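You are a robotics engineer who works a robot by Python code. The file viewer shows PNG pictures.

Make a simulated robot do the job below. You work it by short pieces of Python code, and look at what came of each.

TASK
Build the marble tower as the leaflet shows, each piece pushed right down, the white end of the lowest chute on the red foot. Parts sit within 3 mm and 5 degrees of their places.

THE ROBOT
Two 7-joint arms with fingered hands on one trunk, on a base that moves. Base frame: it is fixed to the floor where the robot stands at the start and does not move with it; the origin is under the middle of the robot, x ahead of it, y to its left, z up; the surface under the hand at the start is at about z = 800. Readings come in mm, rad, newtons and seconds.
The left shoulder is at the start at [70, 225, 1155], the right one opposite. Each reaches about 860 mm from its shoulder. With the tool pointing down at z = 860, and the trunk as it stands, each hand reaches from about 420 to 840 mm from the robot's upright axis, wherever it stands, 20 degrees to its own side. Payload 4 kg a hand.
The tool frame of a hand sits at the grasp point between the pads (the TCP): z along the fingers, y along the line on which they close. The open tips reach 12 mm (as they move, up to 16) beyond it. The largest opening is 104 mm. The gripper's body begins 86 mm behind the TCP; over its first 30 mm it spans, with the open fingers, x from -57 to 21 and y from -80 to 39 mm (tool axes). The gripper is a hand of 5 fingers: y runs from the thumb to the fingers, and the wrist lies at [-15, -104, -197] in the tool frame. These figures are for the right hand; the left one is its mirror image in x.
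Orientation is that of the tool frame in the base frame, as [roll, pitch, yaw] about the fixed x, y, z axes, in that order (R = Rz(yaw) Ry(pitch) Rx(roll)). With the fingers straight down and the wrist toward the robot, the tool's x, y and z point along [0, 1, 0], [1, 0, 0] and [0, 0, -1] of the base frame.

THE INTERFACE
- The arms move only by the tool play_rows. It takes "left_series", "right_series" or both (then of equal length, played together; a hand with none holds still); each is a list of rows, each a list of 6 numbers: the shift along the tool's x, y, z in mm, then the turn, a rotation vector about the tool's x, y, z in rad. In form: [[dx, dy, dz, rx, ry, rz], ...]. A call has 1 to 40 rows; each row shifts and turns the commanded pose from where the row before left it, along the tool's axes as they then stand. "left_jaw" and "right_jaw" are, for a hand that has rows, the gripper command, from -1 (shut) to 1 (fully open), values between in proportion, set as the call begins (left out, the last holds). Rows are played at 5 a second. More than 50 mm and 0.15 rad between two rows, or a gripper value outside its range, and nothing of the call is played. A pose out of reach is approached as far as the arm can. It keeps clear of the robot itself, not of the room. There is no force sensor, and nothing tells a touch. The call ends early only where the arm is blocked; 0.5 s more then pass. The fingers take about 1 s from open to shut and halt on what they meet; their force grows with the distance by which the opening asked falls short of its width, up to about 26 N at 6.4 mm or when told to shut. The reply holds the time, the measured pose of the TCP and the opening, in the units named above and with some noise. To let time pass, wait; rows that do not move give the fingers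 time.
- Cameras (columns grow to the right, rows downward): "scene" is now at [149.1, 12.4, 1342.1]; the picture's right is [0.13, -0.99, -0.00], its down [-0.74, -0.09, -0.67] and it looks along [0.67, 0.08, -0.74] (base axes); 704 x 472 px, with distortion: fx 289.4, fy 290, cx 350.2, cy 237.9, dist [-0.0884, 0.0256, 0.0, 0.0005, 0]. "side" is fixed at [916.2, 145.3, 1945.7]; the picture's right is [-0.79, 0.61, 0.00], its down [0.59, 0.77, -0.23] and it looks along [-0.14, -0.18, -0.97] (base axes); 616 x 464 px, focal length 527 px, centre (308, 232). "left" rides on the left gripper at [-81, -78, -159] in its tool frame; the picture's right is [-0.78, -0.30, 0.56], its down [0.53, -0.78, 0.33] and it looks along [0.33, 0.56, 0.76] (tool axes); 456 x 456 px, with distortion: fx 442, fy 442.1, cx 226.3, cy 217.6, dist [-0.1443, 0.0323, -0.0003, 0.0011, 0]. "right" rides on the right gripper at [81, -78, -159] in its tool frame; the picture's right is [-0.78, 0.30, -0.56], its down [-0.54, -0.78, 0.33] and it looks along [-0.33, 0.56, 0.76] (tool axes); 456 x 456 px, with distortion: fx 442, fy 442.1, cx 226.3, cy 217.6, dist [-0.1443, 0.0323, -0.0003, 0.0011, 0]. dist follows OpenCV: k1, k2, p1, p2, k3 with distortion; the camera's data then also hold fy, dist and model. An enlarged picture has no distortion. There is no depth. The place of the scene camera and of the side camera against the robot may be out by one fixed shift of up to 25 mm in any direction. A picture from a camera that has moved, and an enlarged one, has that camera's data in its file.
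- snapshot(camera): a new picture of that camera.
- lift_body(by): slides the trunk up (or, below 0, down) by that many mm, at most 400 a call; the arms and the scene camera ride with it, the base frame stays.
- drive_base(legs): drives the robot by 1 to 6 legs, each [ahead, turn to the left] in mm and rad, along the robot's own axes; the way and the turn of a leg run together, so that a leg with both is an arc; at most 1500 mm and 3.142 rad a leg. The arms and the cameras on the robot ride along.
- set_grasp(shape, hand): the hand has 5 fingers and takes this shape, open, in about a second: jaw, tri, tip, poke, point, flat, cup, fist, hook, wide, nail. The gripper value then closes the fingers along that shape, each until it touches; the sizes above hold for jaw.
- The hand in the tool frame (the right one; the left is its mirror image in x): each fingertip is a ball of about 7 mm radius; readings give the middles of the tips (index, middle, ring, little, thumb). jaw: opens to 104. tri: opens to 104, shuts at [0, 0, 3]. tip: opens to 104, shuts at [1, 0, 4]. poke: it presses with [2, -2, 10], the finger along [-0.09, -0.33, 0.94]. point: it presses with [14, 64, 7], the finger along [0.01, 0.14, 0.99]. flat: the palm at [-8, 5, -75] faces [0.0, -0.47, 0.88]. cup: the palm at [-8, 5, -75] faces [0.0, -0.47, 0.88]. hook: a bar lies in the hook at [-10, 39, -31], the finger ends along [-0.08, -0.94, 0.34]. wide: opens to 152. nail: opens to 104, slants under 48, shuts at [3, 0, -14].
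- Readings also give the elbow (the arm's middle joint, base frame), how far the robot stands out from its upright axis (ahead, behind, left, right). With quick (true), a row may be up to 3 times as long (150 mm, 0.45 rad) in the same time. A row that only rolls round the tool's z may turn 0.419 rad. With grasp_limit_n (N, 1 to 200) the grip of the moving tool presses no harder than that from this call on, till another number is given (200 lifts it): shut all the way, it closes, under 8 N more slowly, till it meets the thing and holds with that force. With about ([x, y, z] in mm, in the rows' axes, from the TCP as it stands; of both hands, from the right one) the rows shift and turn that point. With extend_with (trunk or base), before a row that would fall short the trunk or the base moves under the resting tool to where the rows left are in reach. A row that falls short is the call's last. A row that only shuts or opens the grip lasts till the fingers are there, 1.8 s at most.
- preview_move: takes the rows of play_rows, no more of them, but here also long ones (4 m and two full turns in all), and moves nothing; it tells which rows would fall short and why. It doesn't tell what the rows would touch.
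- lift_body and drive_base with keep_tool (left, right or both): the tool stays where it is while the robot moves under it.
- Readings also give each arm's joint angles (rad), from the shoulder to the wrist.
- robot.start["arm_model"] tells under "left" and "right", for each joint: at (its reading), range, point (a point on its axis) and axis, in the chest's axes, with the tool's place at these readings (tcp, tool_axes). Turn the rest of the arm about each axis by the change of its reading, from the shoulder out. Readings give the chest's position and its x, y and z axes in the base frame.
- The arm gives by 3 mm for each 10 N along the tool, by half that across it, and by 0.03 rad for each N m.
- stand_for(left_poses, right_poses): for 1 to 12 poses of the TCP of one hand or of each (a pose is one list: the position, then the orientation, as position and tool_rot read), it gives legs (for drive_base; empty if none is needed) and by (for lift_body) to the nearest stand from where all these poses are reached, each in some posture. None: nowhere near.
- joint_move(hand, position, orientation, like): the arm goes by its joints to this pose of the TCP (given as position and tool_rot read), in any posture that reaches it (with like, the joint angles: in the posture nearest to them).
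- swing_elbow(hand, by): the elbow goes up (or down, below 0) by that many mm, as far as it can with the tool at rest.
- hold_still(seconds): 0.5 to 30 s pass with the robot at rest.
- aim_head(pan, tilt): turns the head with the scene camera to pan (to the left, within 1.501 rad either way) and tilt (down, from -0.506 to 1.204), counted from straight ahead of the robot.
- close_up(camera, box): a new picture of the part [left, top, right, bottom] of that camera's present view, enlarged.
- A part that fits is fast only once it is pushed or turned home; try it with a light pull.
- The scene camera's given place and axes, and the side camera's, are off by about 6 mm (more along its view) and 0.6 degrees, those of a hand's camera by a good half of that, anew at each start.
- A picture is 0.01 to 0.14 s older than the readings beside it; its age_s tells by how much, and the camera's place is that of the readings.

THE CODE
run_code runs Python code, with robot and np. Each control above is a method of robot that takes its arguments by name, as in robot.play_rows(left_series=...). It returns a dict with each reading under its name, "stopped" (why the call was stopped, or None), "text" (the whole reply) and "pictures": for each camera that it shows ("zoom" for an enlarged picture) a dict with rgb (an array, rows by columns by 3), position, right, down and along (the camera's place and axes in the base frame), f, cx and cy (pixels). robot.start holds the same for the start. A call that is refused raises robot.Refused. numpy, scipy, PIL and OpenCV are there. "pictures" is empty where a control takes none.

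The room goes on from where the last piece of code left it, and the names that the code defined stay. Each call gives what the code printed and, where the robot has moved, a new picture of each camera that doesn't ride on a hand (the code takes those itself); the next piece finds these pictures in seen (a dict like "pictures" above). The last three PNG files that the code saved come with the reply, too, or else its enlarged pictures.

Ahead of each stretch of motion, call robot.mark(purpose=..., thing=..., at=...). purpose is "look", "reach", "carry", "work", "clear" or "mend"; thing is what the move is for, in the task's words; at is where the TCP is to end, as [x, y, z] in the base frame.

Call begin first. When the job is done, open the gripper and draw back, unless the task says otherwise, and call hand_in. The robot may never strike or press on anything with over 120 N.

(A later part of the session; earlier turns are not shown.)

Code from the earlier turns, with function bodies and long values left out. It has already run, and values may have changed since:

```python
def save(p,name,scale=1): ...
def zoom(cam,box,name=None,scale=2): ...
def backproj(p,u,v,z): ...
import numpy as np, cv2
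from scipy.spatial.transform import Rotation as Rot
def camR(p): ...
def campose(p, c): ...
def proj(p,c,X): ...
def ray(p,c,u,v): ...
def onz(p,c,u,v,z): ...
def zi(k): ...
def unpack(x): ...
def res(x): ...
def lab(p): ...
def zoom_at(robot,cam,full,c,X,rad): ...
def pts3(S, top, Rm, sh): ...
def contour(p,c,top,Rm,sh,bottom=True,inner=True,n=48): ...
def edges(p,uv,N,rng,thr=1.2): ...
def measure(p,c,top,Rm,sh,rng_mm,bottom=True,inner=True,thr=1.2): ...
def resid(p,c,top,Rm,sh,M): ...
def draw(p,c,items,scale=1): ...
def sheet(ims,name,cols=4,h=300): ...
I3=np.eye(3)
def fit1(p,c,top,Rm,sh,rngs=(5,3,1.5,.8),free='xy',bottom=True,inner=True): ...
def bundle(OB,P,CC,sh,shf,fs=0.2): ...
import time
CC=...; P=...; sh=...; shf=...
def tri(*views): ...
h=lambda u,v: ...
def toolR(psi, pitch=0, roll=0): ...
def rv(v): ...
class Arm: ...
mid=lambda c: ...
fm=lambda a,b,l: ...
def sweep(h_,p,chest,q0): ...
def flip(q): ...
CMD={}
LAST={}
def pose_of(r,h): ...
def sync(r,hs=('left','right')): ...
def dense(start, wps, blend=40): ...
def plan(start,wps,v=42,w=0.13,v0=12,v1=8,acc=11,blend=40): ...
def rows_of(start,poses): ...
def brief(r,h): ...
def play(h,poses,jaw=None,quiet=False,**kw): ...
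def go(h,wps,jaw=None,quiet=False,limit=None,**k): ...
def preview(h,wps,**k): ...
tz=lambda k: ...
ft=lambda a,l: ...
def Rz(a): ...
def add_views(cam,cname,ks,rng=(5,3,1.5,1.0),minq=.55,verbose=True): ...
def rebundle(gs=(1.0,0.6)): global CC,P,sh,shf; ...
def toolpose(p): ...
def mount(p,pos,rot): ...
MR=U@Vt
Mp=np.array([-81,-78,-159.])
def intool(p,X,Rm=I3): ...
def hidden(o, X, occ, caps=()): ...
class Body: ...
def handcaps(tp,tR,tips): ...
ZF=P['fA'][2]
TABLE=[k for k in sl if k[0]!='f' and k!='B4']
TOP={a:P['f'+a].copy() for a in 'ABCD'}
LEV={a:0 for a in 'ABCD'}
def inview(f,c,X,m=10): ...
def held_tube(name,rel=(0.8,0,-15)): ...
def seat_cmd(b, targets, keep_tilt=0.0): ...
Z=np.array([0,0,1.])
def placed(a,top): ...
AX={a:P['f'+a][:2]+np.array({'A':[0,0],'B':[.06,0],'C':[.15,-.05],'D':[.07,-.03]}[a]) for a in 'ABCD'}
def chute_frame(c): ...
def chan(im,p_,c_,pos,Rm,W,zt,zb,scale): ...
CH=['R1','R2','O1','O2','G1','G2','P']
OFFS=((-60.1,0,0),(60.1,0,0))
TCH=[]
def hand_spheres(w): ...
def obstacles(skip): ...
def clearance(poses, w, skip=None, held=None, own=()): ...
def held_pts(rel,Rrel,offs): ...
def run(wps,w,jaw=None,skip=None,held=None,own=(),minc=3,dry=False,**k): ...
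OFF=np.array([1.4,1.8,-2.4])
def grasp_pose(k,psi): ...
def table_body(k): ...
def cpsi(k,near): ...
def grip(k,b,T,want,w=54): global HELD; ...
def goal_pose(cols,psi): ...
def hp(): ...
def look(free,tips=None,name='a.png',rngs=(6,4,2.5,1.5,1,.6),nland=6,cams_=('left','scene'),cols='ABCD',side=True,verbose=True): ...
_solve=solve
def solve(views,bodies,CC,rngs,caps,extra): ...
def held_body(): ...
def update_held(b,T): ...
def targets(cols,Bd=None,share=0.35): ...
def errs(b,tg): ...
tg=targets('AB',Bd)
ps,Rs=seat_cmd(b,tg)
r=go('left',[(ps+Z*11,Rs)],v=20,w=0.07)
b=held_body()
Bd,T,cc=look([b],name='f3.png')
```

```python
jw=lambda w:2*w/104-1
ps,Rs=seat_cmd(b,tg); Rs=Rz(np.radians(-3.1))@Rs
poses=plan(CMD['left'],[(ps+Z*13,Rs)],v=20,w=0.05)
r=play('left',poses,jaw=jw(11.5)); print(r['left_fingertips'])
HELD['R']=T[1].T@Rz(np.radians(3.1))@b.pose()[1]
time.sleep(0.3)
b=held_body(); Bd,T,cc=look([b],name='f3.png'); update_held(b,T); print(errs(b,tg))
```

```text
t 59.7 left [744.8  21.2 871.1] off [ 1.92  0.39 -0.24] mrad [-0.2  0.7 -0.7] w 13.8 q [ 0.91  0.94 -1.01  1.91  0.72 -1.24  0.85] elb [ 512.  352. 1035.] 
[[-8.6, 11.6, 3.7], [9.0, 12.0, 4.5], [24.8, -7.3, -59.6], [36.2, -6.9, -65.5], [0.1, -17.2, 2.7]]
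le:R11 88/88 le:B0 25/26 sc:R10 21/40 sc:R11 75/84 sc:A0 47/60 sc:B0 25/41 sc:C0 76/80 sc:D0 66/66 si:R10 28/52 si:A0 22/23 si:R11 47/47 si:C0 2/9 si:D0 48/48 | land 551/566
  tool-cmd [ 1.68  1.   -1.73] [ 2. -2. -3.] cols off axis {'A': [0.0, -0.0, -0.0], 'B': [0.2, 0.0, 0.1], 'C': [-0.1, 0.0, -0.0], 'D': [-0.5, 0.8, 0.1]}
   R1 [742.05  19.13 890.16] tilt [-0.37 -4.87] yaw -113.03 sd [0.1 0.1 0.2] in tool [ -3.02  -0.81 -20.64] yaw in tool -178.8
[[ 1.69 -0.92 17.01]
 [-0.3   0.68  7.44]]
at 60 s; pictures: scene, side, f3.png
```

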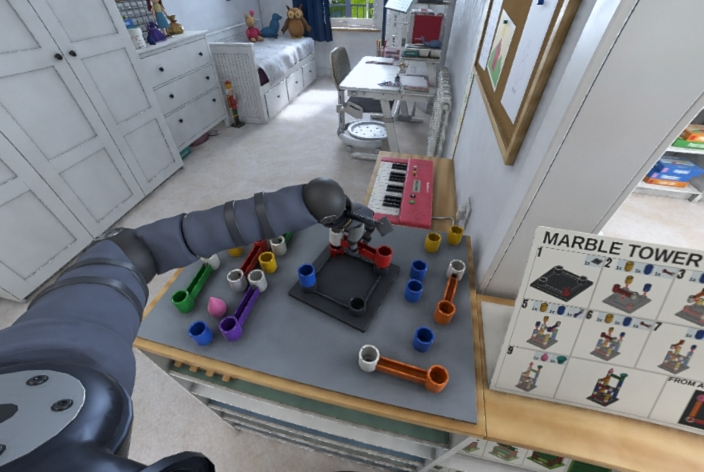

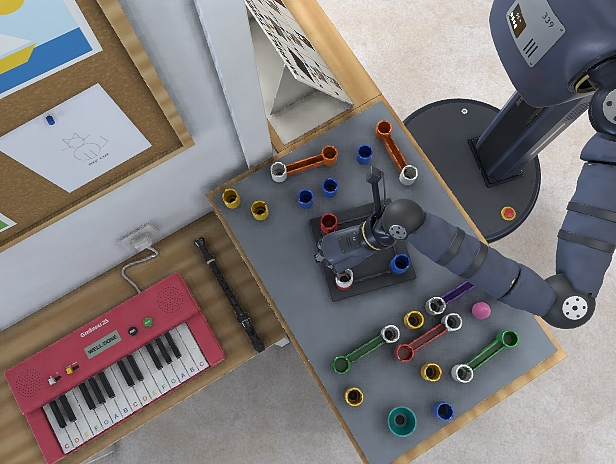

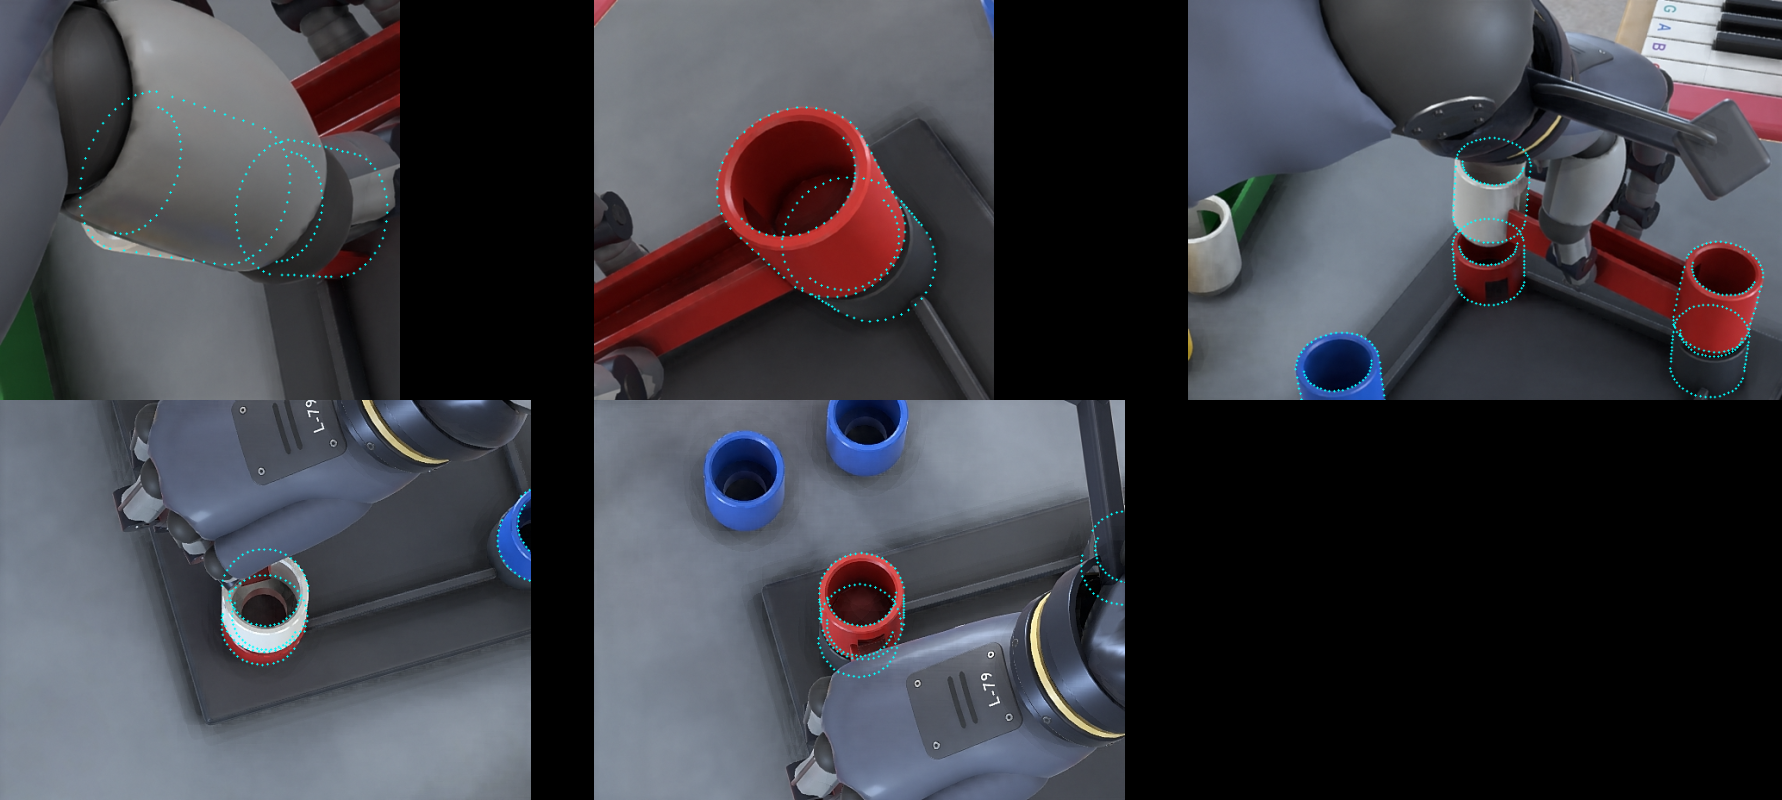

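```python
ps,Rs=seat_cmd(b,tg)
robot.mark(purpose='work',thing='red chute',at=list(ps))
r=go('left',[(ps+Z*11,Rs,3),(ps+Z*3.5,Rs)],v=10,w=0.05,v0=6,v1=3); print(r['left_fingertips'])
time.sleep(0.3)
b=held_body(); Bd,T,cc=look([b],name='f3.png'); update_held(b,T); print(errs(b,tg))
```

```text
t 60.8 left [742.2  22.2 862. ] off [-0.1  -0.19 -0.67] mrad [ 5.3  2.6 -1.6] w 12.4 q [ 0.85  0.97 -0.98  1.91  0.72 -1.14  0.89] elb [ 503.  362. 1031.] 
[[-9.2, 10.9, 3.8], [8.4, 13.2, 4.1], [25.2, -4.7, -63.6], [36.7, -6.0, -69.2], [-0.1, -18.8, 2.7]]
le:R11 87/89 le:B0 23/26 sc:R10 32/48 sc:R11 83/88 sc:A0 18/25 sc:B0 19/21 sc:C0 75/80 sc:D0 66/66 si:R10 35/49 si:A0 22/22 si:R11 57/57 si:B0 7/7 si:C0 28/47 si:D0 48/48 | land 543/558
  tool-cmd [ 1.32  0.8  -3.26] [8. 4. 0.] cols off axis {'A': [0.0, -0.0, -0.1], 'B': [-0.1, 0.1, 0.0], 'C': [-0.1, -0.0, -0.0], 'D': [-0.5, 0.8, 0.1]}
   R1 [740.87  21.77 879.44] tilt [-0.49 -0.34] yaw -111.86 sd [0.1 0.1 0.2] in tool [ -3.48  -1.2  -19.93] yaw in tool -178.6
[[-0.48 -0.48  1.82]
 [-0.35 -0.18  0.92]]
at 61 s; pictures: scene, side, f3.png
```

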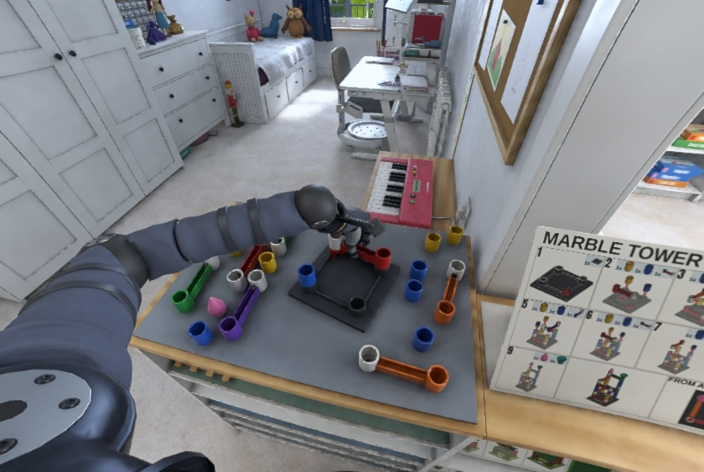

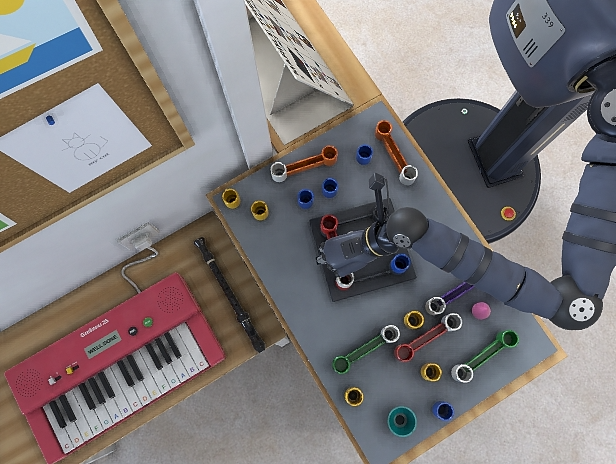

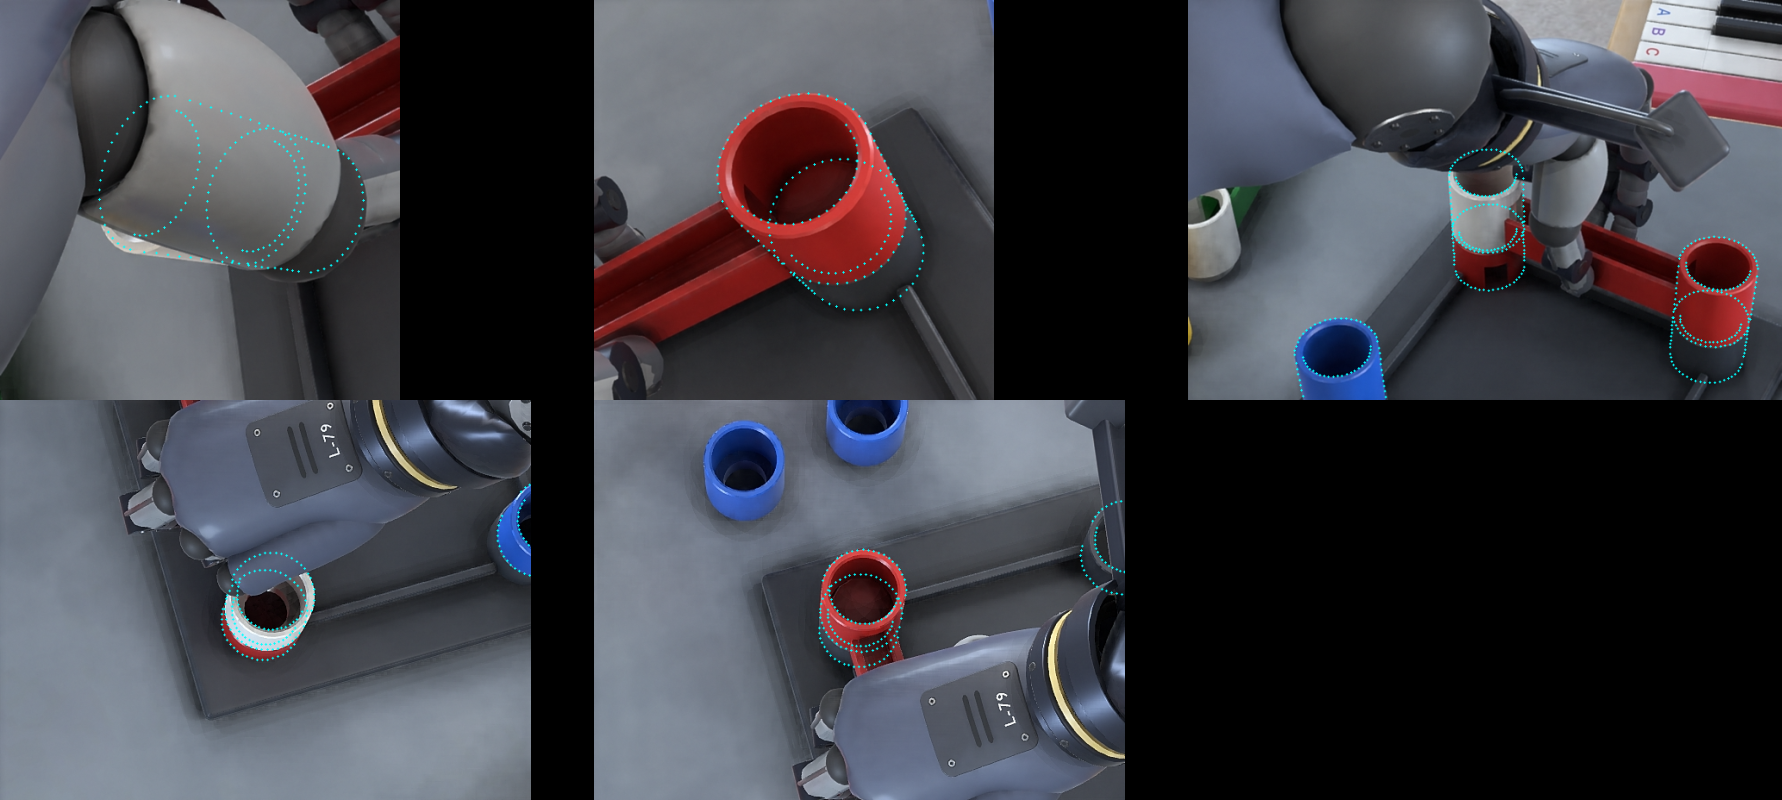

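```python
pc,Rc=CMD['left']; ps=pc+[0.3,0.3,-1.4]; Rs=Rc
r=play('left',[(ps+Z*d,Rs) for d in(-1,-4,-6.5,-6.5)]); print(r['left_fingertips'])
time.sleep(0.2)
HELD['rel'][2]-=0; b=held_body(); b.p0[2]=ZF+36; Bd,T,cc=look([b],name=None); update_held(b,T); print(errs(b,tg))
slip=-19.93-HELD['rel'][2]; print('slip',slip)
r=play('left',[(ps+Z*d,Rs) for d in(-2.5-slip/2,2.0-max(0,slip-.5))])
time.sleep(0.3)
b=held_body(); b.p0[2]=ZF+37; Bd,T,cc=look([b],name='f3.png'); update_held(b,T); print(errs(b,tg))
```

```text
t 62.1 left [743.9  23.  858.2] off [1.3  0.31 3.43] mrad [ 5.5  0.3 -2.5] w 14.4 q [ 0.84  0.97 -0.98  1.9   0.71 -1.13  0.89] elb [ 499.  364. 1029.] 
[[-9.2, 10.9, 3.8], [8.9, 12.3, 2.6], [25.1, -4.5, -65.0], [37.7, -5.4, -69.8], [-0.5, -17.4, 2.9]]
le:R11 87/87 le:B0 22/23 sc:R10 28/39 sc:R11 84/88 sc:A0 18/22 sc:B0 17/18 sc:C0 74/77 sc:D0 66/66 si:R10 26/48 si:A0 19/20 si:R11 60/60 si:B0 9/9 si:C0 24/45 si:D0 48/48 | land 534/551
  tool-cmd [1.23 0.99 1.34] [ 4. -0.  1.] cols off axis {'A': [0.1, -0.1, -0.0], 'B': [-0.1, -0.1, 0.1], 'C': [-0.1, 0.0, -0.2], 'D': [-0.5, 0.8, 0.2]}
   R1 [741.79  22.56 878.04] tilt [-0.01  0.02] yaw -111.85 sd [0.1 0.1 0.2] in tool [ -3.09  -0.45 -21.83] yaw in tool -178.6
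[[ 0.13  0.1  -0.11]
 [ 0.29  0.38  0.05]]
slip 1.899728012472039
t 63.0 left [743.6  23.1 860. ] off [ 1.    0.41 -1.87] mrad [ 7.1  1.9 -0.6] w 12.5 q [ 0.85  0.98 -0.98  1.91  0.72 -1.14  0.89] elb [ 499.  363. 1036.] 
le:R11 87/88 le:B0 24/28 sc:R10 33/44 sc:R11 80/88 sc:A0 20/26 sc:B0 21/28 sc:C0 73/80 sc:D0 66/66 si:R10 34/52 si:A0 17/18 si:R11 58/58 si:B0 8/8 si:C0 25/44 si:D0 48/48 | land 542/556
  tool-cmd [ 1.8   2.21 -3.54] [7. 4. 0.] cols off axis {'A': [0.1, -0.0, 0.0], 'B': [-0.1, 0.1, 0.0], 'C': [0.0, -0.0, -0.2], 'D': [-0.5, 0.8, 0.2]}
   R1 [741.92  23.84 879.27] tilt [-0.1   0.46] yaw -111.53 sd [0.1 0.1 0.2] in tool [ -3.11  -1.03 -20.87] yaw in tool -179.0
[[0.   1.22 0.72]
 [0.79 1.26 1.69]]
at 63 s; pictures: scene, side, f3.png
```

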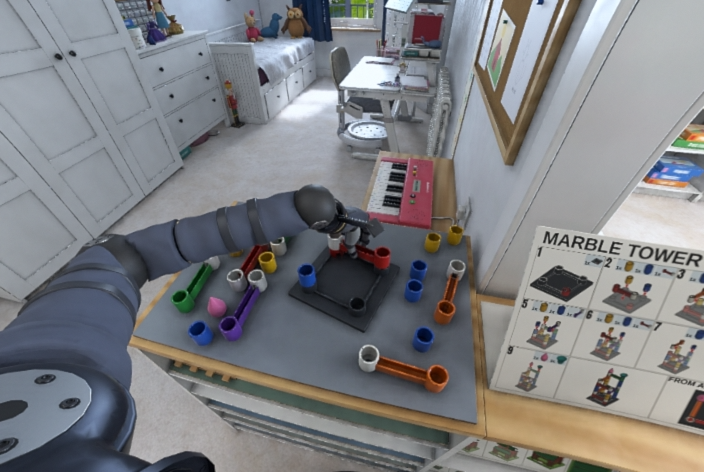

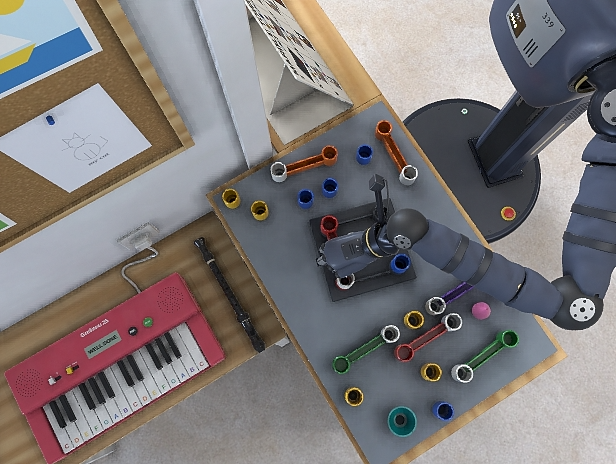

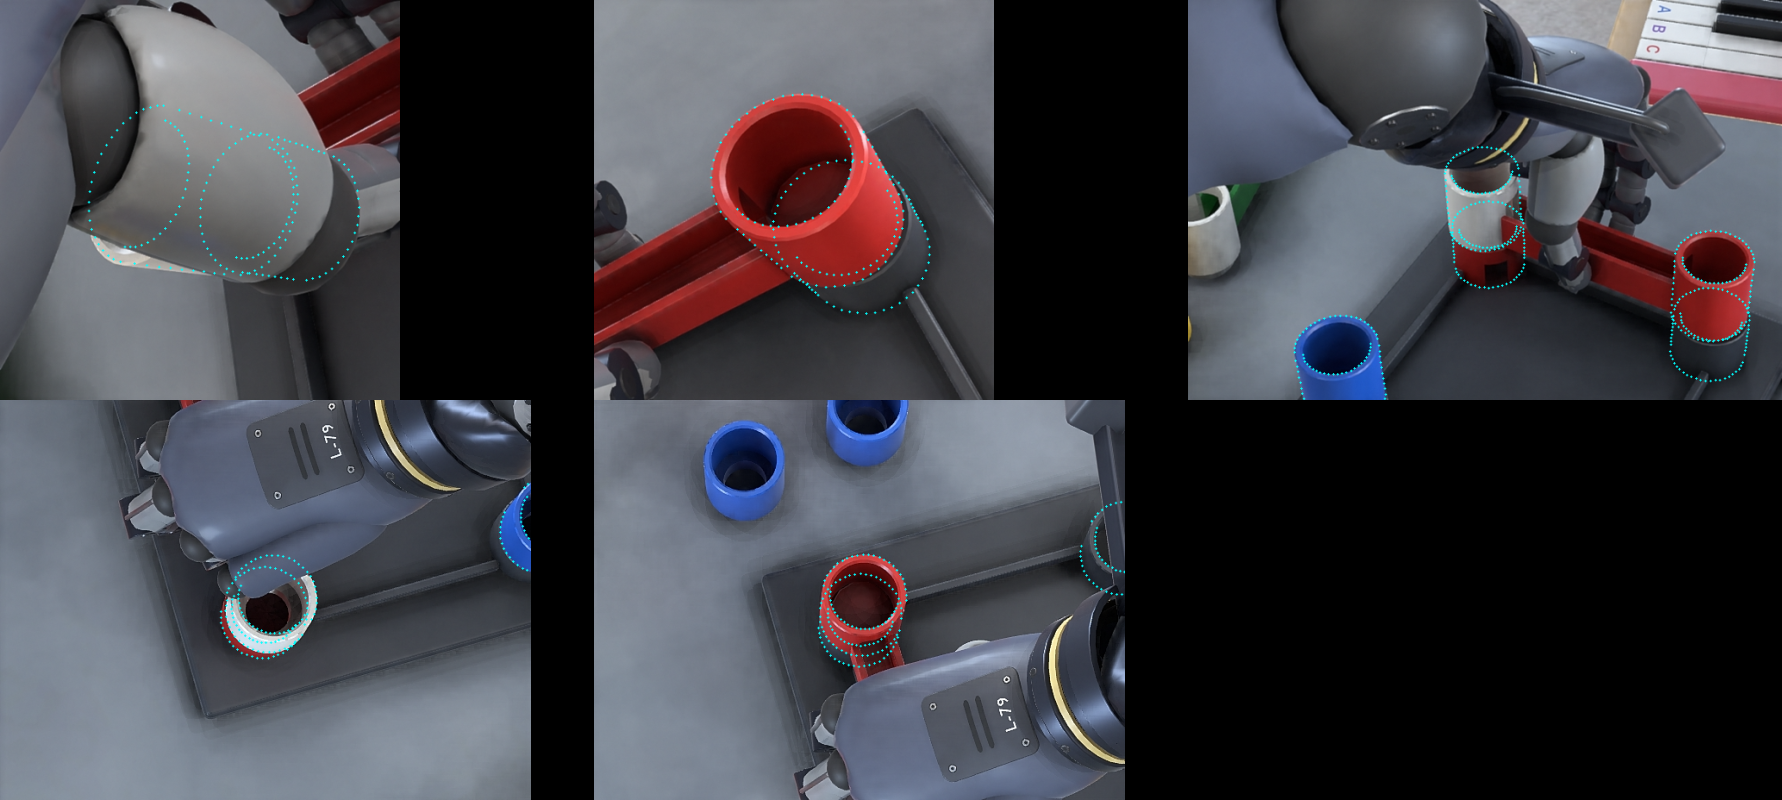

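```python
ps=ps+[-0.2,-0.9,-1.0]
r=play('left',[(ps+Z*d,Rs) for d in(1,-2,-4.5)])
robot.mark(purpose='clear',thing='red chute',at=list(ps+Z*60))
r=play('left',[CMD['left']],jaw=jw(50))
time.sleep(0.3)
def seated_body(cols):
    if len(cols)==1: return Body(HELD['k'],np.r_[AX[cols],TOP[cols][2]+36],sp=(2,2,2),sr=(.05,.05,1e-4),shape=sh)
    d=AX[cols[1]]-AX[cols[0]]
    return Body(HELD['k'],np.r_[(AX[cols[0]]+AX[cols[1]])/2,TOP[cols[0]][2]+36],Rz(np.arctan2(d[1],d[0])),OFFS,sp=(2,2,2),sr=(.05,.05,.03),shape=sh)
b=seated_body('AB'); Bd,T,cc=look([b],name='f3.png'); print(errs(b,[np.r_[AX[a],TOP[a][2]] for a in 'AB']))
```

```text
t 64.1 left [744.1  21.8 857. ] off [1.7  0.01 1.23] mrad [ 3.6  1.  -0.5] w 14.2 q [ 0.84  0.97 -0.98  1.9   0.71 -1.13  0.89] elb [ 501.  359. 1034.] 
t 65.6 left [744.8  22.2 855.6] off [ 2.4   0.41 -0.17] mrad [4.7 3.9 1.3] w 49.3 q [ 0.84  0.97 -0.99  1.9   0.71 -1.13  0.89] elb [ 500.  362. 1031.] 
le:R11 87/88 le:B0 22/23 sc:R10 25/37 sc:R11 82/88 sc:A0 20/20 sc:B0 17/18 sc:C0 75/78 sc:D0 66/66 si:R10 25/50 si:A0 20/21 si:R11 59/59 si:B0 7/7 si:C0 25/43 si:D0 48/48 | land 536/548
  tool-cmd [ 1.67  1.5  -2.84] [ 7.  4. -1.] cols off axis {'A': [0.0, -0.1, -0.0], 'B': [-0.1, -0.1, 0.1], 'C': [-0.1, 0.0, -0.1], 'D': [-0.5, 0.8, 0.2]}
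   R1 [741.69  22.3  878.06] tilt [0.01 0.02] yaw -111.61 sd [0.1 0.1 0.2] in tool [ -3.28  -0.78 -25.04] yaw in tool -179.0
[[-0.18 -0.09 -0.  ]
 [ 0.45  0.05  0.05]]
at 66 s; pictures: scene, side, f3.png
```

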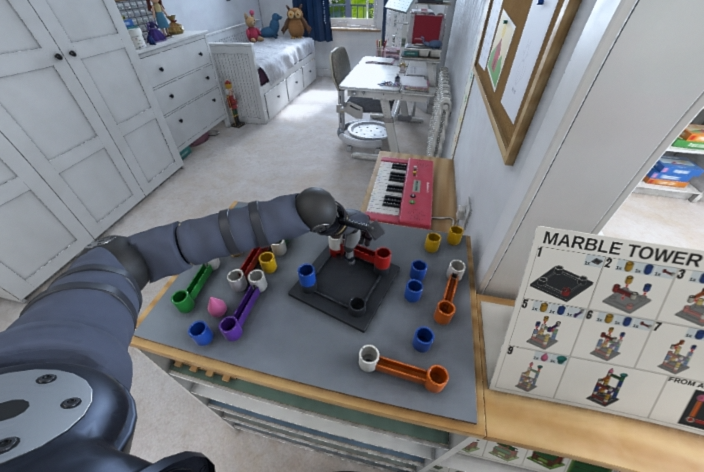

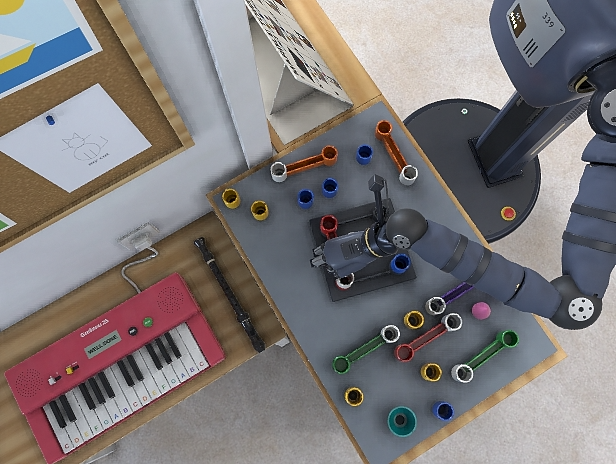

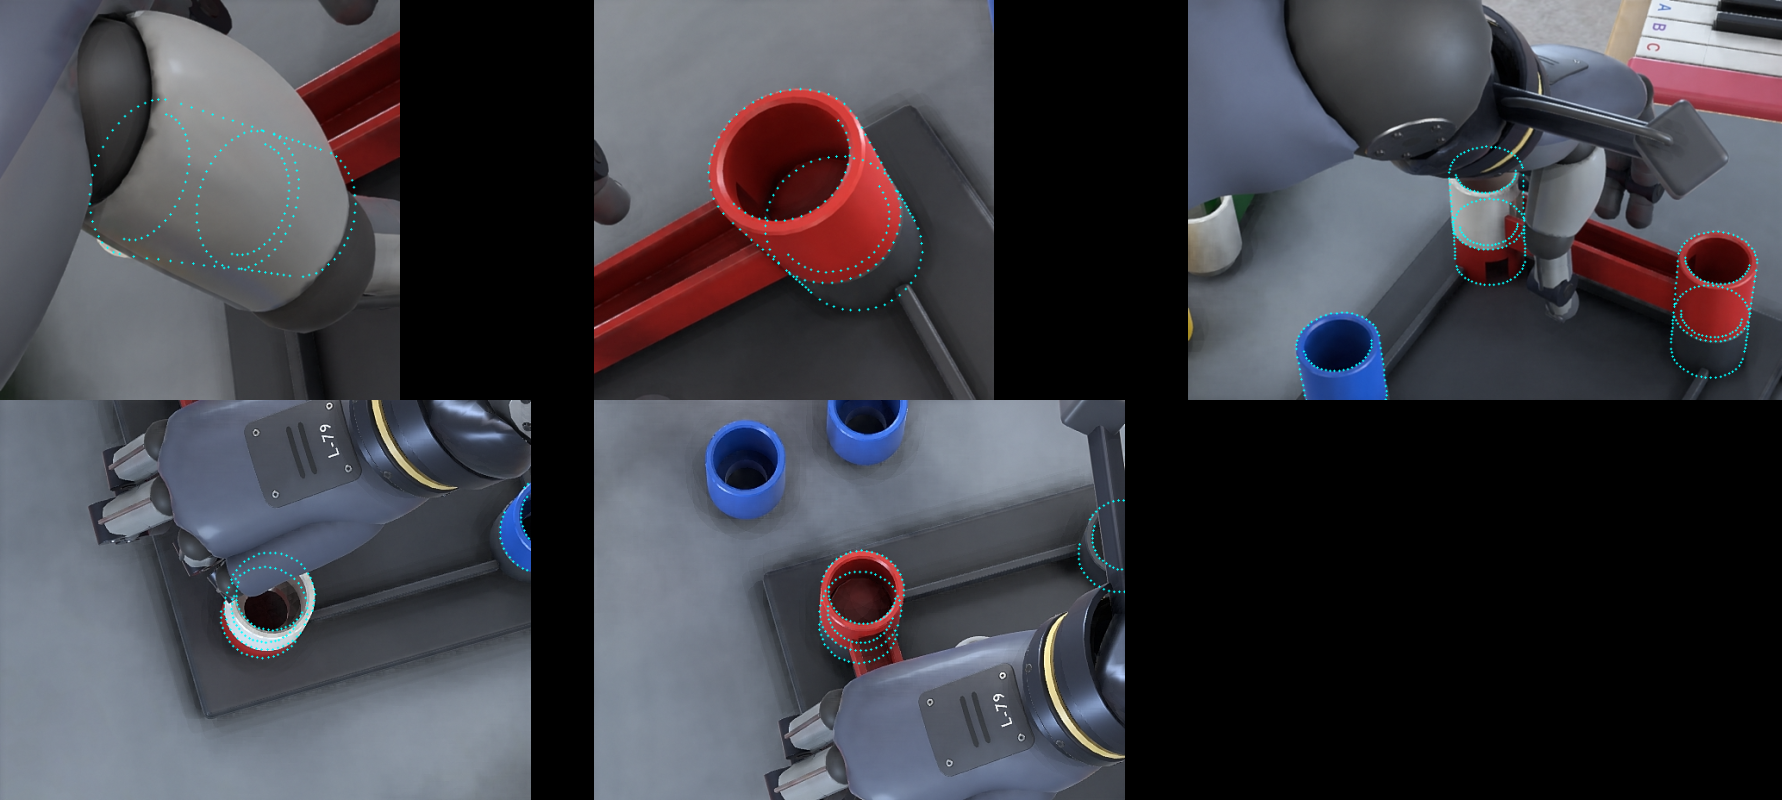

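```python
def record(b,cols):
    T_,R_=b.tops()
    for a,t in zip(cols,T_): LEV[a]+=1; TOP[a]=np.r_[t[:2],ZF+36*LEV[a]]
    if len(cols)==2: TCH.append(('ch%d'%LEV[cols[0]],T_[0][:2],T_[1][:2],TOP[cols[0]][2]-15.5))
record(b,'AB')
NP=[0]
def nm(): NP[0]+=1; return 'v%d.png'%NP[0]
def fetch(k,psi,thing,via=(),w=54,lift=None,dry=False,hov=32,minc=3,**kw):
    if k in CH: psi=cpsi(k,psi)
    g,Rg=grasp_pose(k,psi); c0,R0=CMD['left']
    top=max(t[2] for t in TOP.values()); zs=lift or top+34
    wps=[(np.r_[c0[:2],zs],R0,22)]+list(via)+[(g+Z*(hov+38),Rg,30),(g+Z*hov,Rg)]
    if dry:
        run(wps,w,skip=k,dry=True,**kw); print('at grasp',clearance([(g,Rg)]*2,w,k)); return
    robot.mark(purpose='reach',thing=thing,at=list(g))
    run(wps,w,jaw=None,skip=k,minc=minc,**kw); time.sleep(0.3)
    b=table_body(k); Bd,T,cc=look([b],name=nm())
    return b,T
def clear_at(g,Rg,w,k):
    s=CMD['left']; CMD['left']=(g+Z*30,Rg); c=clearance([(g+Z*15,Rg),(g,Rg)],w,k); CMD['left']=s; return c[:3]
for psi in(-10,-20,-30,-40): print(psi,clear_at(*grasp_pose('Y2',psi),50,'Y2'))
fetch('Y2',-25,'yellow tube',w=50,dry=True)
```

```text
-10 [(-3.8, 'wall', 2), (13.4, 'Y1', 2), (38.7, 'O1w', 2)]
-20 [(7.0, 'Y1', 2), (13.7, 'wall', 2), (36.2, 'B1', 2)]
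-30 [(2.2, 'Y1', 2), (33.0, 'wall', 1), (35.6, 'B1', 2)]
-40 [(0.1, 'Y1', 2), (36.9, 'B1', 2), (53.6, 'wall', 2)]
10 rows, clearance [(13.5, 'ch1', 1), (17.5, 'Y1', 10), (19.1, 'A', 1), (21.0, 'B', 4), (23.2, 'wall', 10)]
at grasp [(-16.4, 'B', 1), (-12.4, 'ch1', 1), (4.4, 'Y1', 2), (20.5, 'B1', 1), (23.2, 'wall', 2)]
at 66 s; pictures: scene, side
```

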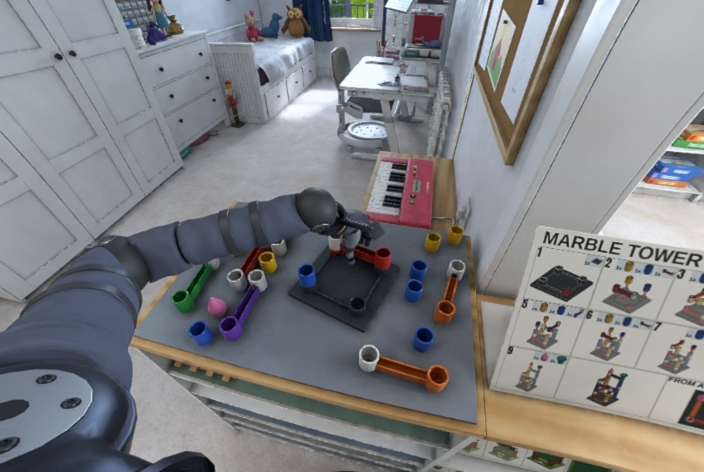

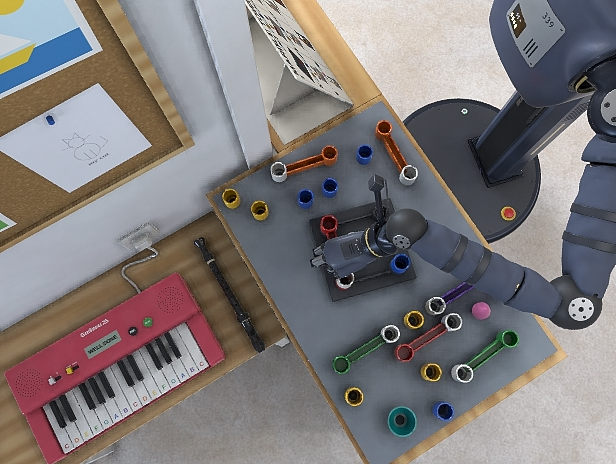

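```python
def fetch(k,psi,thing,via=(),w=44,lift=None,dry=False,hov=32,minc=3,setjaw=False,**kw):
    if k in CH: psi=cpsi(k,psi)
    g,Rg=grasp_pose(k,psi); c0,R0=CMD['left']
    top=max(t[2] for t in TOP.values()); zs=lift or top+34
    wps=[(np.r_[c0[:2],zs],R0,22)]+list(via)+[(g+Z*(hov+38),Rg,30),(g+Z*hov,Rg)]
    print('at grasp',clear_at(g,Rg,w,k))
    if dry: run(wps,w,skip=k,dry=True,**kw); return
    robot.mark(purpose='reach',thing=thing,at=list(g))
    run(wps,w,jaw=jw(w) if setjaw else None,skip=k,minc=minc,**kw); time.sleep(0.3)
    b=table_body(k); Bd,T,cc=look([b],name=nm())
    return b,T
b,T=fetch('Y2',-22,'yellow tube',setjaw=True)
```

```text
at grasp [(7.3, 'Y1', 2), (17.4, 'wall', 1), (38.9, 'B1', 2)]
10 rows, clearance [(10.5, 'ch1', 1), (17.4, 'wall', 10), (19.1, 'A', 1), (19.7, 'Y1', 10), (21.2, 'B', 4)]
t 68.0 left [ 812.7 -163.2  868.8] off [ 0.94 -0.37  0.37] mrad [ 1.5  1.1 -3.8] w 43.1 q [ 1.13  0.34 -1.09  1.25  0.64 -1.24  0.77] elb [ 572.  157. 1028.] 
le:Y20 81/81 sc:Y20 59/63 sc:B0 64/66 sc:A0 7/14 sc:C0 77/80 sc:D0 66/66 si:Y20 13/14 si:A0 49/49 si:B0 49/49 si:C0 3/6 si:D0 48/48 | land 689/707
  tool-cmd [ 2.96 -0.83 -2.38] [ 1.  4. -3.] cols off axis {'A': [-0.0, 0.4, -0.0], 'B': [0.4, 0.1, 0.0], 'C': [-0.2, -0.1, 0.0], 'D': [-0.6, 0.8, 0.1]}
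   Y2 [ 814.28 -158.26  849.02] tilt [ 0. -0.] yaw 0.00 sd [0.2 0.1 0.1] in tool [ 4.84 -2.37 17.04]
at 68 s; pictures: scene, side, v1.png
```

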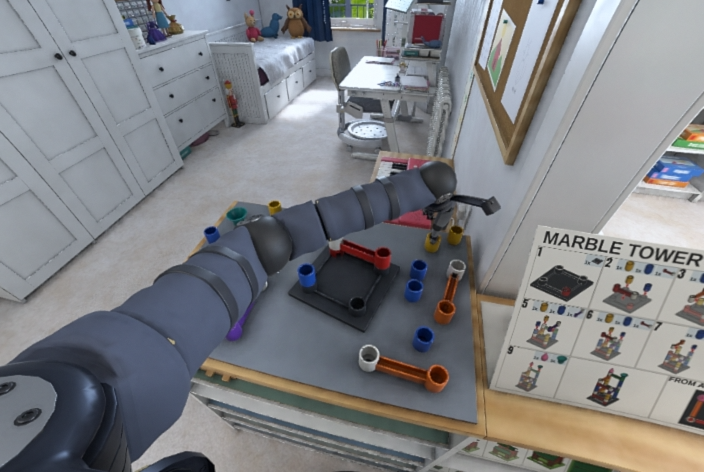

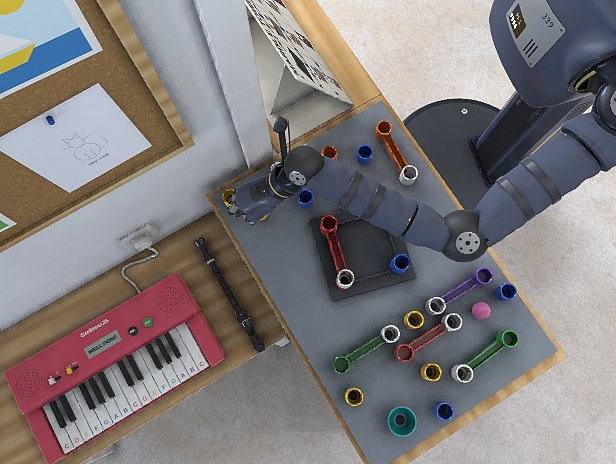

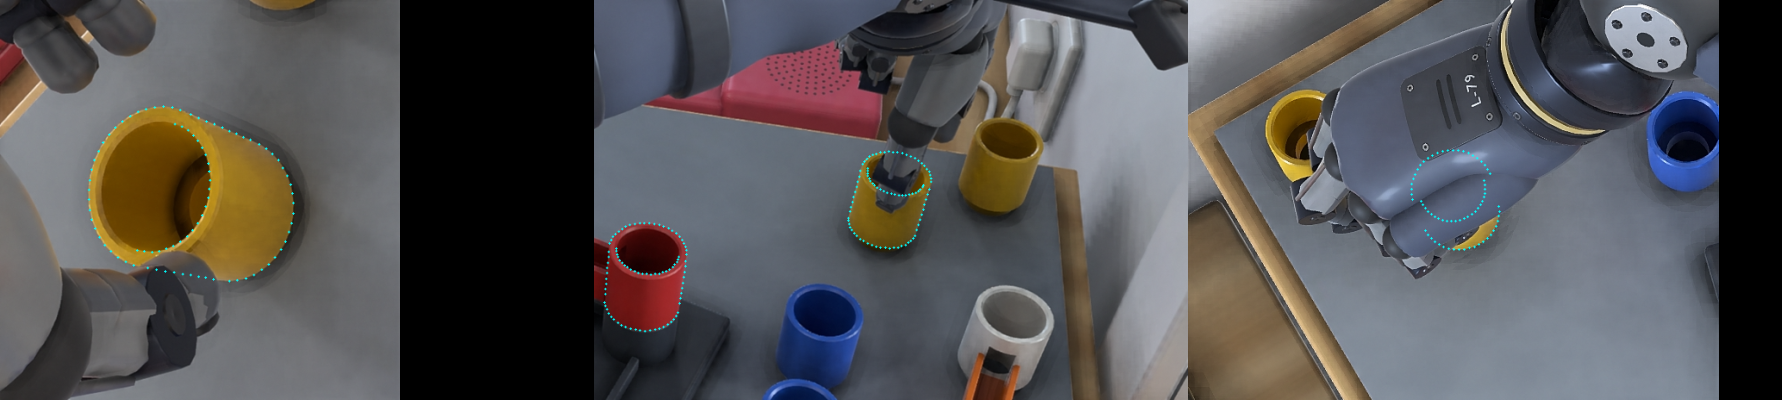

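```python
def grip(k,b,T,want=None,w=48,shut=None):
    ch=k in CH; want=np.array(want if want is not None else((0.8,-0.5,-22) if ch else (1.5,0,-15)),float); shut=shut or (11 if ch else 23)
    pc,Rc=CMD['left']; p_,R_=b.pose(); Rg=Rc
    if ch:
        a=np.arctan2(R_[1,0],R_[0,0])-np.arctan2(T[1][1,0],T[1][0,0]); a=(a+np.pi/2)%np.pi-np.pi/2; Rg=Rz(a)@Rc
    tgt=pc+(p_-Rg@want)-T[0]; dz=pc[2]-tgt[2]
    assert np.linalg.norm((tgt-pc)[:2])<7 and b.good>50,('piece off',tgt-pc,b.good)
    poses=plan(CMD['left'],[(tgt+Z*(dz-5),Rg,4),(tgt,Rg)],v=16,v0=6,v1=6)
    print('grip clearance',clearance(poses,w,k)[:3]); play('left',poses,quiet=True)
    r=play('left',[CMD['left']],jaw=jw(shut)); print('  tips',[r['left_fingertips'][i] for i in(0,1,4)])
    global HELD
    HELD=dict(k=k,rel=want,R=Rg.T@R_,offs=OFFS if ch else ((0,0,0),),w=shut+4)
    for kk in(k,k+'w',k+'c'):
        if kk in TABLE: TABLE.remove(kk)
    return r
def deliver(cols,psi,thing,via=(),lift=None,dry=False,hov=16,v=38,minc=3,**kw):
    g,Rg=goal_pose(cols,psi); c0,R0=CMD['left']
    wps=[(np.r_[c0[:2],lift or c0[2]+68],R0,25)]+list(via)+[(g+Z*(hov+26),Rg,20),(g+Z*hov,Rg)]
    if dry: run(wps,HELD['w'],held=hp(),dry=True,v=v,**kw); return
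    robot.mark(purpose='carry',thing=thing,at=list(g))
    run(wps,HELD['w'],held=hp(),v=v,minc=minc,**kw); time.sleep(0.3)
    b=held_body(); Bd,T,cc=look([b],name=nm()); update_held(b,T); print(errs(b,targets(cols,Bd)))
    return b,Bd
grip('Y2',b,T,w=44)
b,Bd=deliver('C',-45,'yellow tube',via=[((720,-75,945),toolR(-35),50)])
```

```text
grip clearance [(11.4, 'Y1', 3), (18.8, 'wall', 1), (36.2, 'B1', 3)]
t 70.3 left [ 811.6 -158.8  836.2] off [ 0.84  0.02 -0.2 ] mrad [-0.2 -0.5 -1.8] w 27.0 q [ 1.09  0.35 -1.12  1.24  0.62 -1.18  0.79] elb [ 565.  163. 1019.] 
  tips [[-8.3, 19.4, 4.5], [8.5, 19.5, 4.0], [0.4, -22.1, 2.9]]
12 rows, clearance [(9.4, 'held:C', 12), (17.4, 'Y1', 1), (21.4, 'wall', 2), (26.1, 'held:B', 8), (28.6, 'C', 12)]
t 73.2 left [608.2   7.2 879.6] off [ 3.36 -1.18 -1.83] mrad [-0.3  2.5 -1.4] w 25.6 q [ 0.8   1.1  -0.99  2.29  0.85 -1.17  0.69] elb [ 483.  393. 1050.] 
le:Y20 68/71 le:C0 41/43 le:B0 7/12 sc:Y20 41/48 sc:C0 47/50 sc:A0 32/39 sc:B0 31/33 sc:D0 39/41 si:A0 49/49 si:B0 49/49 si:D0 48/48 | land 801/813
  tool-cmd [ 2.76  0.06 -3.42] [ 1.  4. -2.] cols off axis {'A': [0.0, 0.4, 0.1], 'B': [0.4, 0.0, -0.0], 'C': [-0.3, 0.0, 0.0], 'D': [-0.5, 0.8, 0.1]}
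   Y2 [606.82   8.67 892.67] tilt [0.21 0.13] yaw -0.00 sd [0.3 0.1 0.4] in tool [ -0.42  -0.76 -14.66] 
[[-0.49 -2.66 14.59]]
at 73 s; pictures: scene, side, v2.png
```

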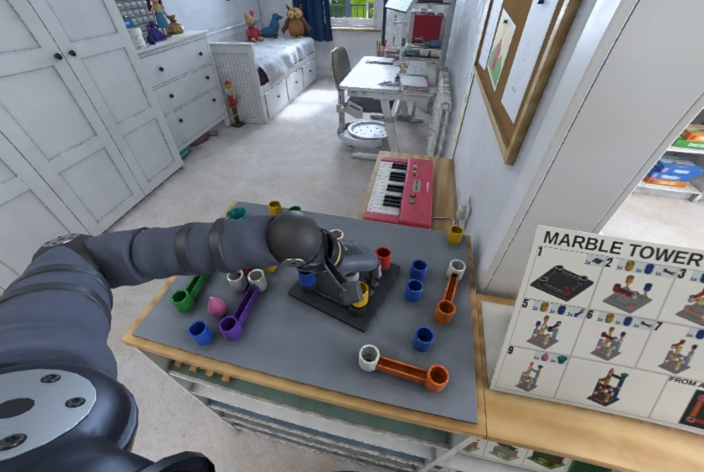

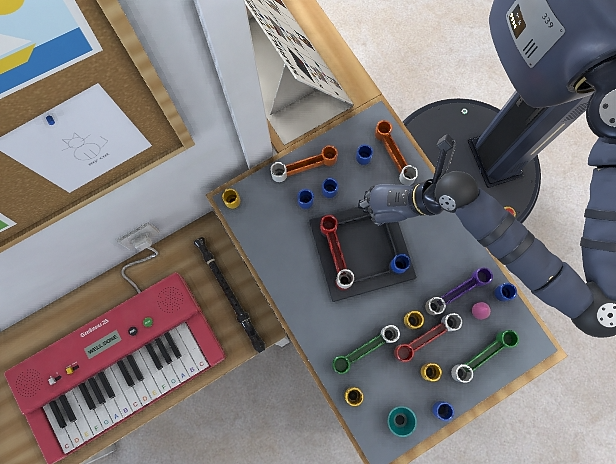

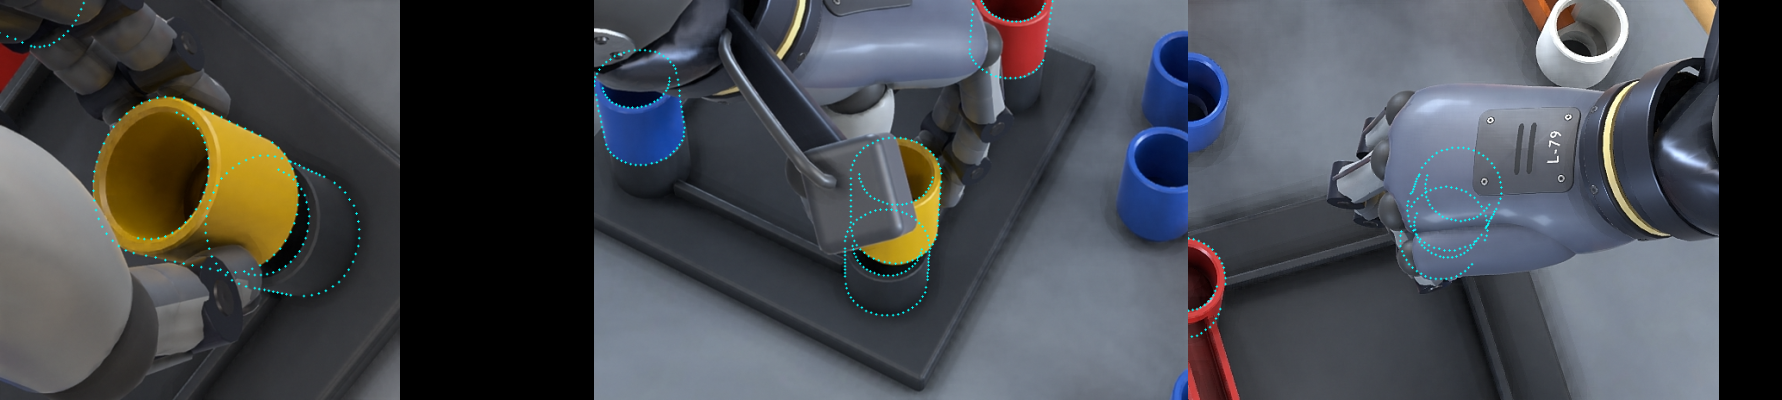

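```python
def insert(b,Bd,cols,thing,press=4.5,wopen=48,bias=(0,0),stop=False,H=36):
    tg=targets(cols,Bd); ps,Rs=seat_cmd(b,tg); e=errs(b,tg)
    assert min(b.each)>25 and np.abs(e[:,:2]).max()<9,('bad fit',b.each,e)
    robot.mark(purpose='work',thing=thing,at=list(ps))
    go('left',[(ps+Z*11,Rs,2),(ps+Z*3.5,Rs)],v=8,w=0.04,v0=4,v1=3,quiet=True); time.sleep(0.25)
    b=held_body(); Bd,T,cc=look([b],name=nm() if stop else None); update_held(b,T); tg=targets(cols,Bd); e=errs(b,tg); print('  in socket',e.round(2).tolist())
    assert np.abs(e[:,:2]).max()<2.6 and e[:,2].max()<7,('not in',e)
    if stop: return b,Bd
    return finish(b,Bd,cols,thing,press,wopen,bias)
def finish(b,Bd,cols,thing,press=4.5,wopen=48,bias=(0,0)):
    tg=targets(cols,Bd); e=errs(b,tg); pc,Rc=CMD['left']; m=e.mean(0)
    ps=pc-m+np.r_[bias,0]; Rs=Rc
    if len(cols)==2:
        d=(tg[1]-tg[0])[:2]; d=d/np.linalg.norm(d); de=e[1,:2]-e[0,:2]; Rs=Rz(-(d[0]*de[1]-d[1]*de[0])/120)@Rc
    r=play('left',[(ps+Z*d,Rs) for d in(0.8,-press*.55,-press)])
    robot.mark(purpose='clear',thing=thing,at=list(ps+Z*55))
    r=play('left',[CMD['left']],jaw=jw(wopen),quiet=True); time.sleep(0.25)
    b=seated_body(cols); Bd,T,cc=look([b],name=nm()); e=errs(b,[np.r_[AX[a],TOP[a][2]] for a in cols]); print('  RESULT off axis',e.round(2).tolist())
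    assert np.abs(e[:,2]).max()<1.0,'not seated'
    record(b,cols); return b,Bd,T
b,Bd,T=insert(b,Bd,'C','yellow tube')
```

```text
le:Y20 69/72 le:C0 22/23 le:B0 12/12 sc:Y20 45/48 sc:C0 24/24 sc:D0 7/10 sc:A0 60/62 sc:B0 38/38 si:A0 49/49 si:B0 49/49 si:D0 48/48 | land 725/737
  tool-cmd [ 1.15  0.72 -2.87] [ 3.  2. -3.] cols off axis {'A': [0.0, 0.3, 0.1], 'B': [0.4, 0.1, 0.0], 'C': [-0.3, -0.1, 0.0], 'D': [-0.6, 0.9, -0.0]}
   Y2 [606.    11.81 882.04] tilt [-0.25  0.02] yaw 0.00 sd [0.3 0.1 0.4] in tool [ -0.12  -0.4  -14.59] 
  in socket [[-1.05, 0.58, 3.97]]
t 75.0 left [607.5  11.3 864.6] off [1.21 0.9  2.74] mrad [ 0.1 -2.5 -2.4] w 26.2 q [ 0.76  1.1  -1.01  2.29  0.8  -1.13  0.7 ] elb [ 476.  398. 1046.] 
le:Y20 79/79 le:C0 21/23 le:B0 6/8 sc:Y20 43/44 sc:C0 19/20 sc:A0 63/65 sc:B0 39/39 sc:D0 5/7 si:A0 49/49 si:B0 49/49 si:D0 47/48 | land 724/737
  tool-cmd [ 0.36  0.2  -2.24] [ 4.  4. -2.] cols off axis {'A': [-0.0, 0.3, 0.0], 'B': [0.4, 0.1, -0.0], 'C': [-0.2, -0.1, 0.0], 'D': [-0.6, 0.9, -0.0]}
   Y2 [606.15  10.55 878.73] tilt [-0.08 -0.13] yaw -0.00 sd [0.3 0.1 0.4] in tool [ -0.32  -0.4  -19.11] 
  RESULT off axis [[-1.09, -0.62, 0.7]]
at 77 s; pictures: scene, side, v3.png
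```

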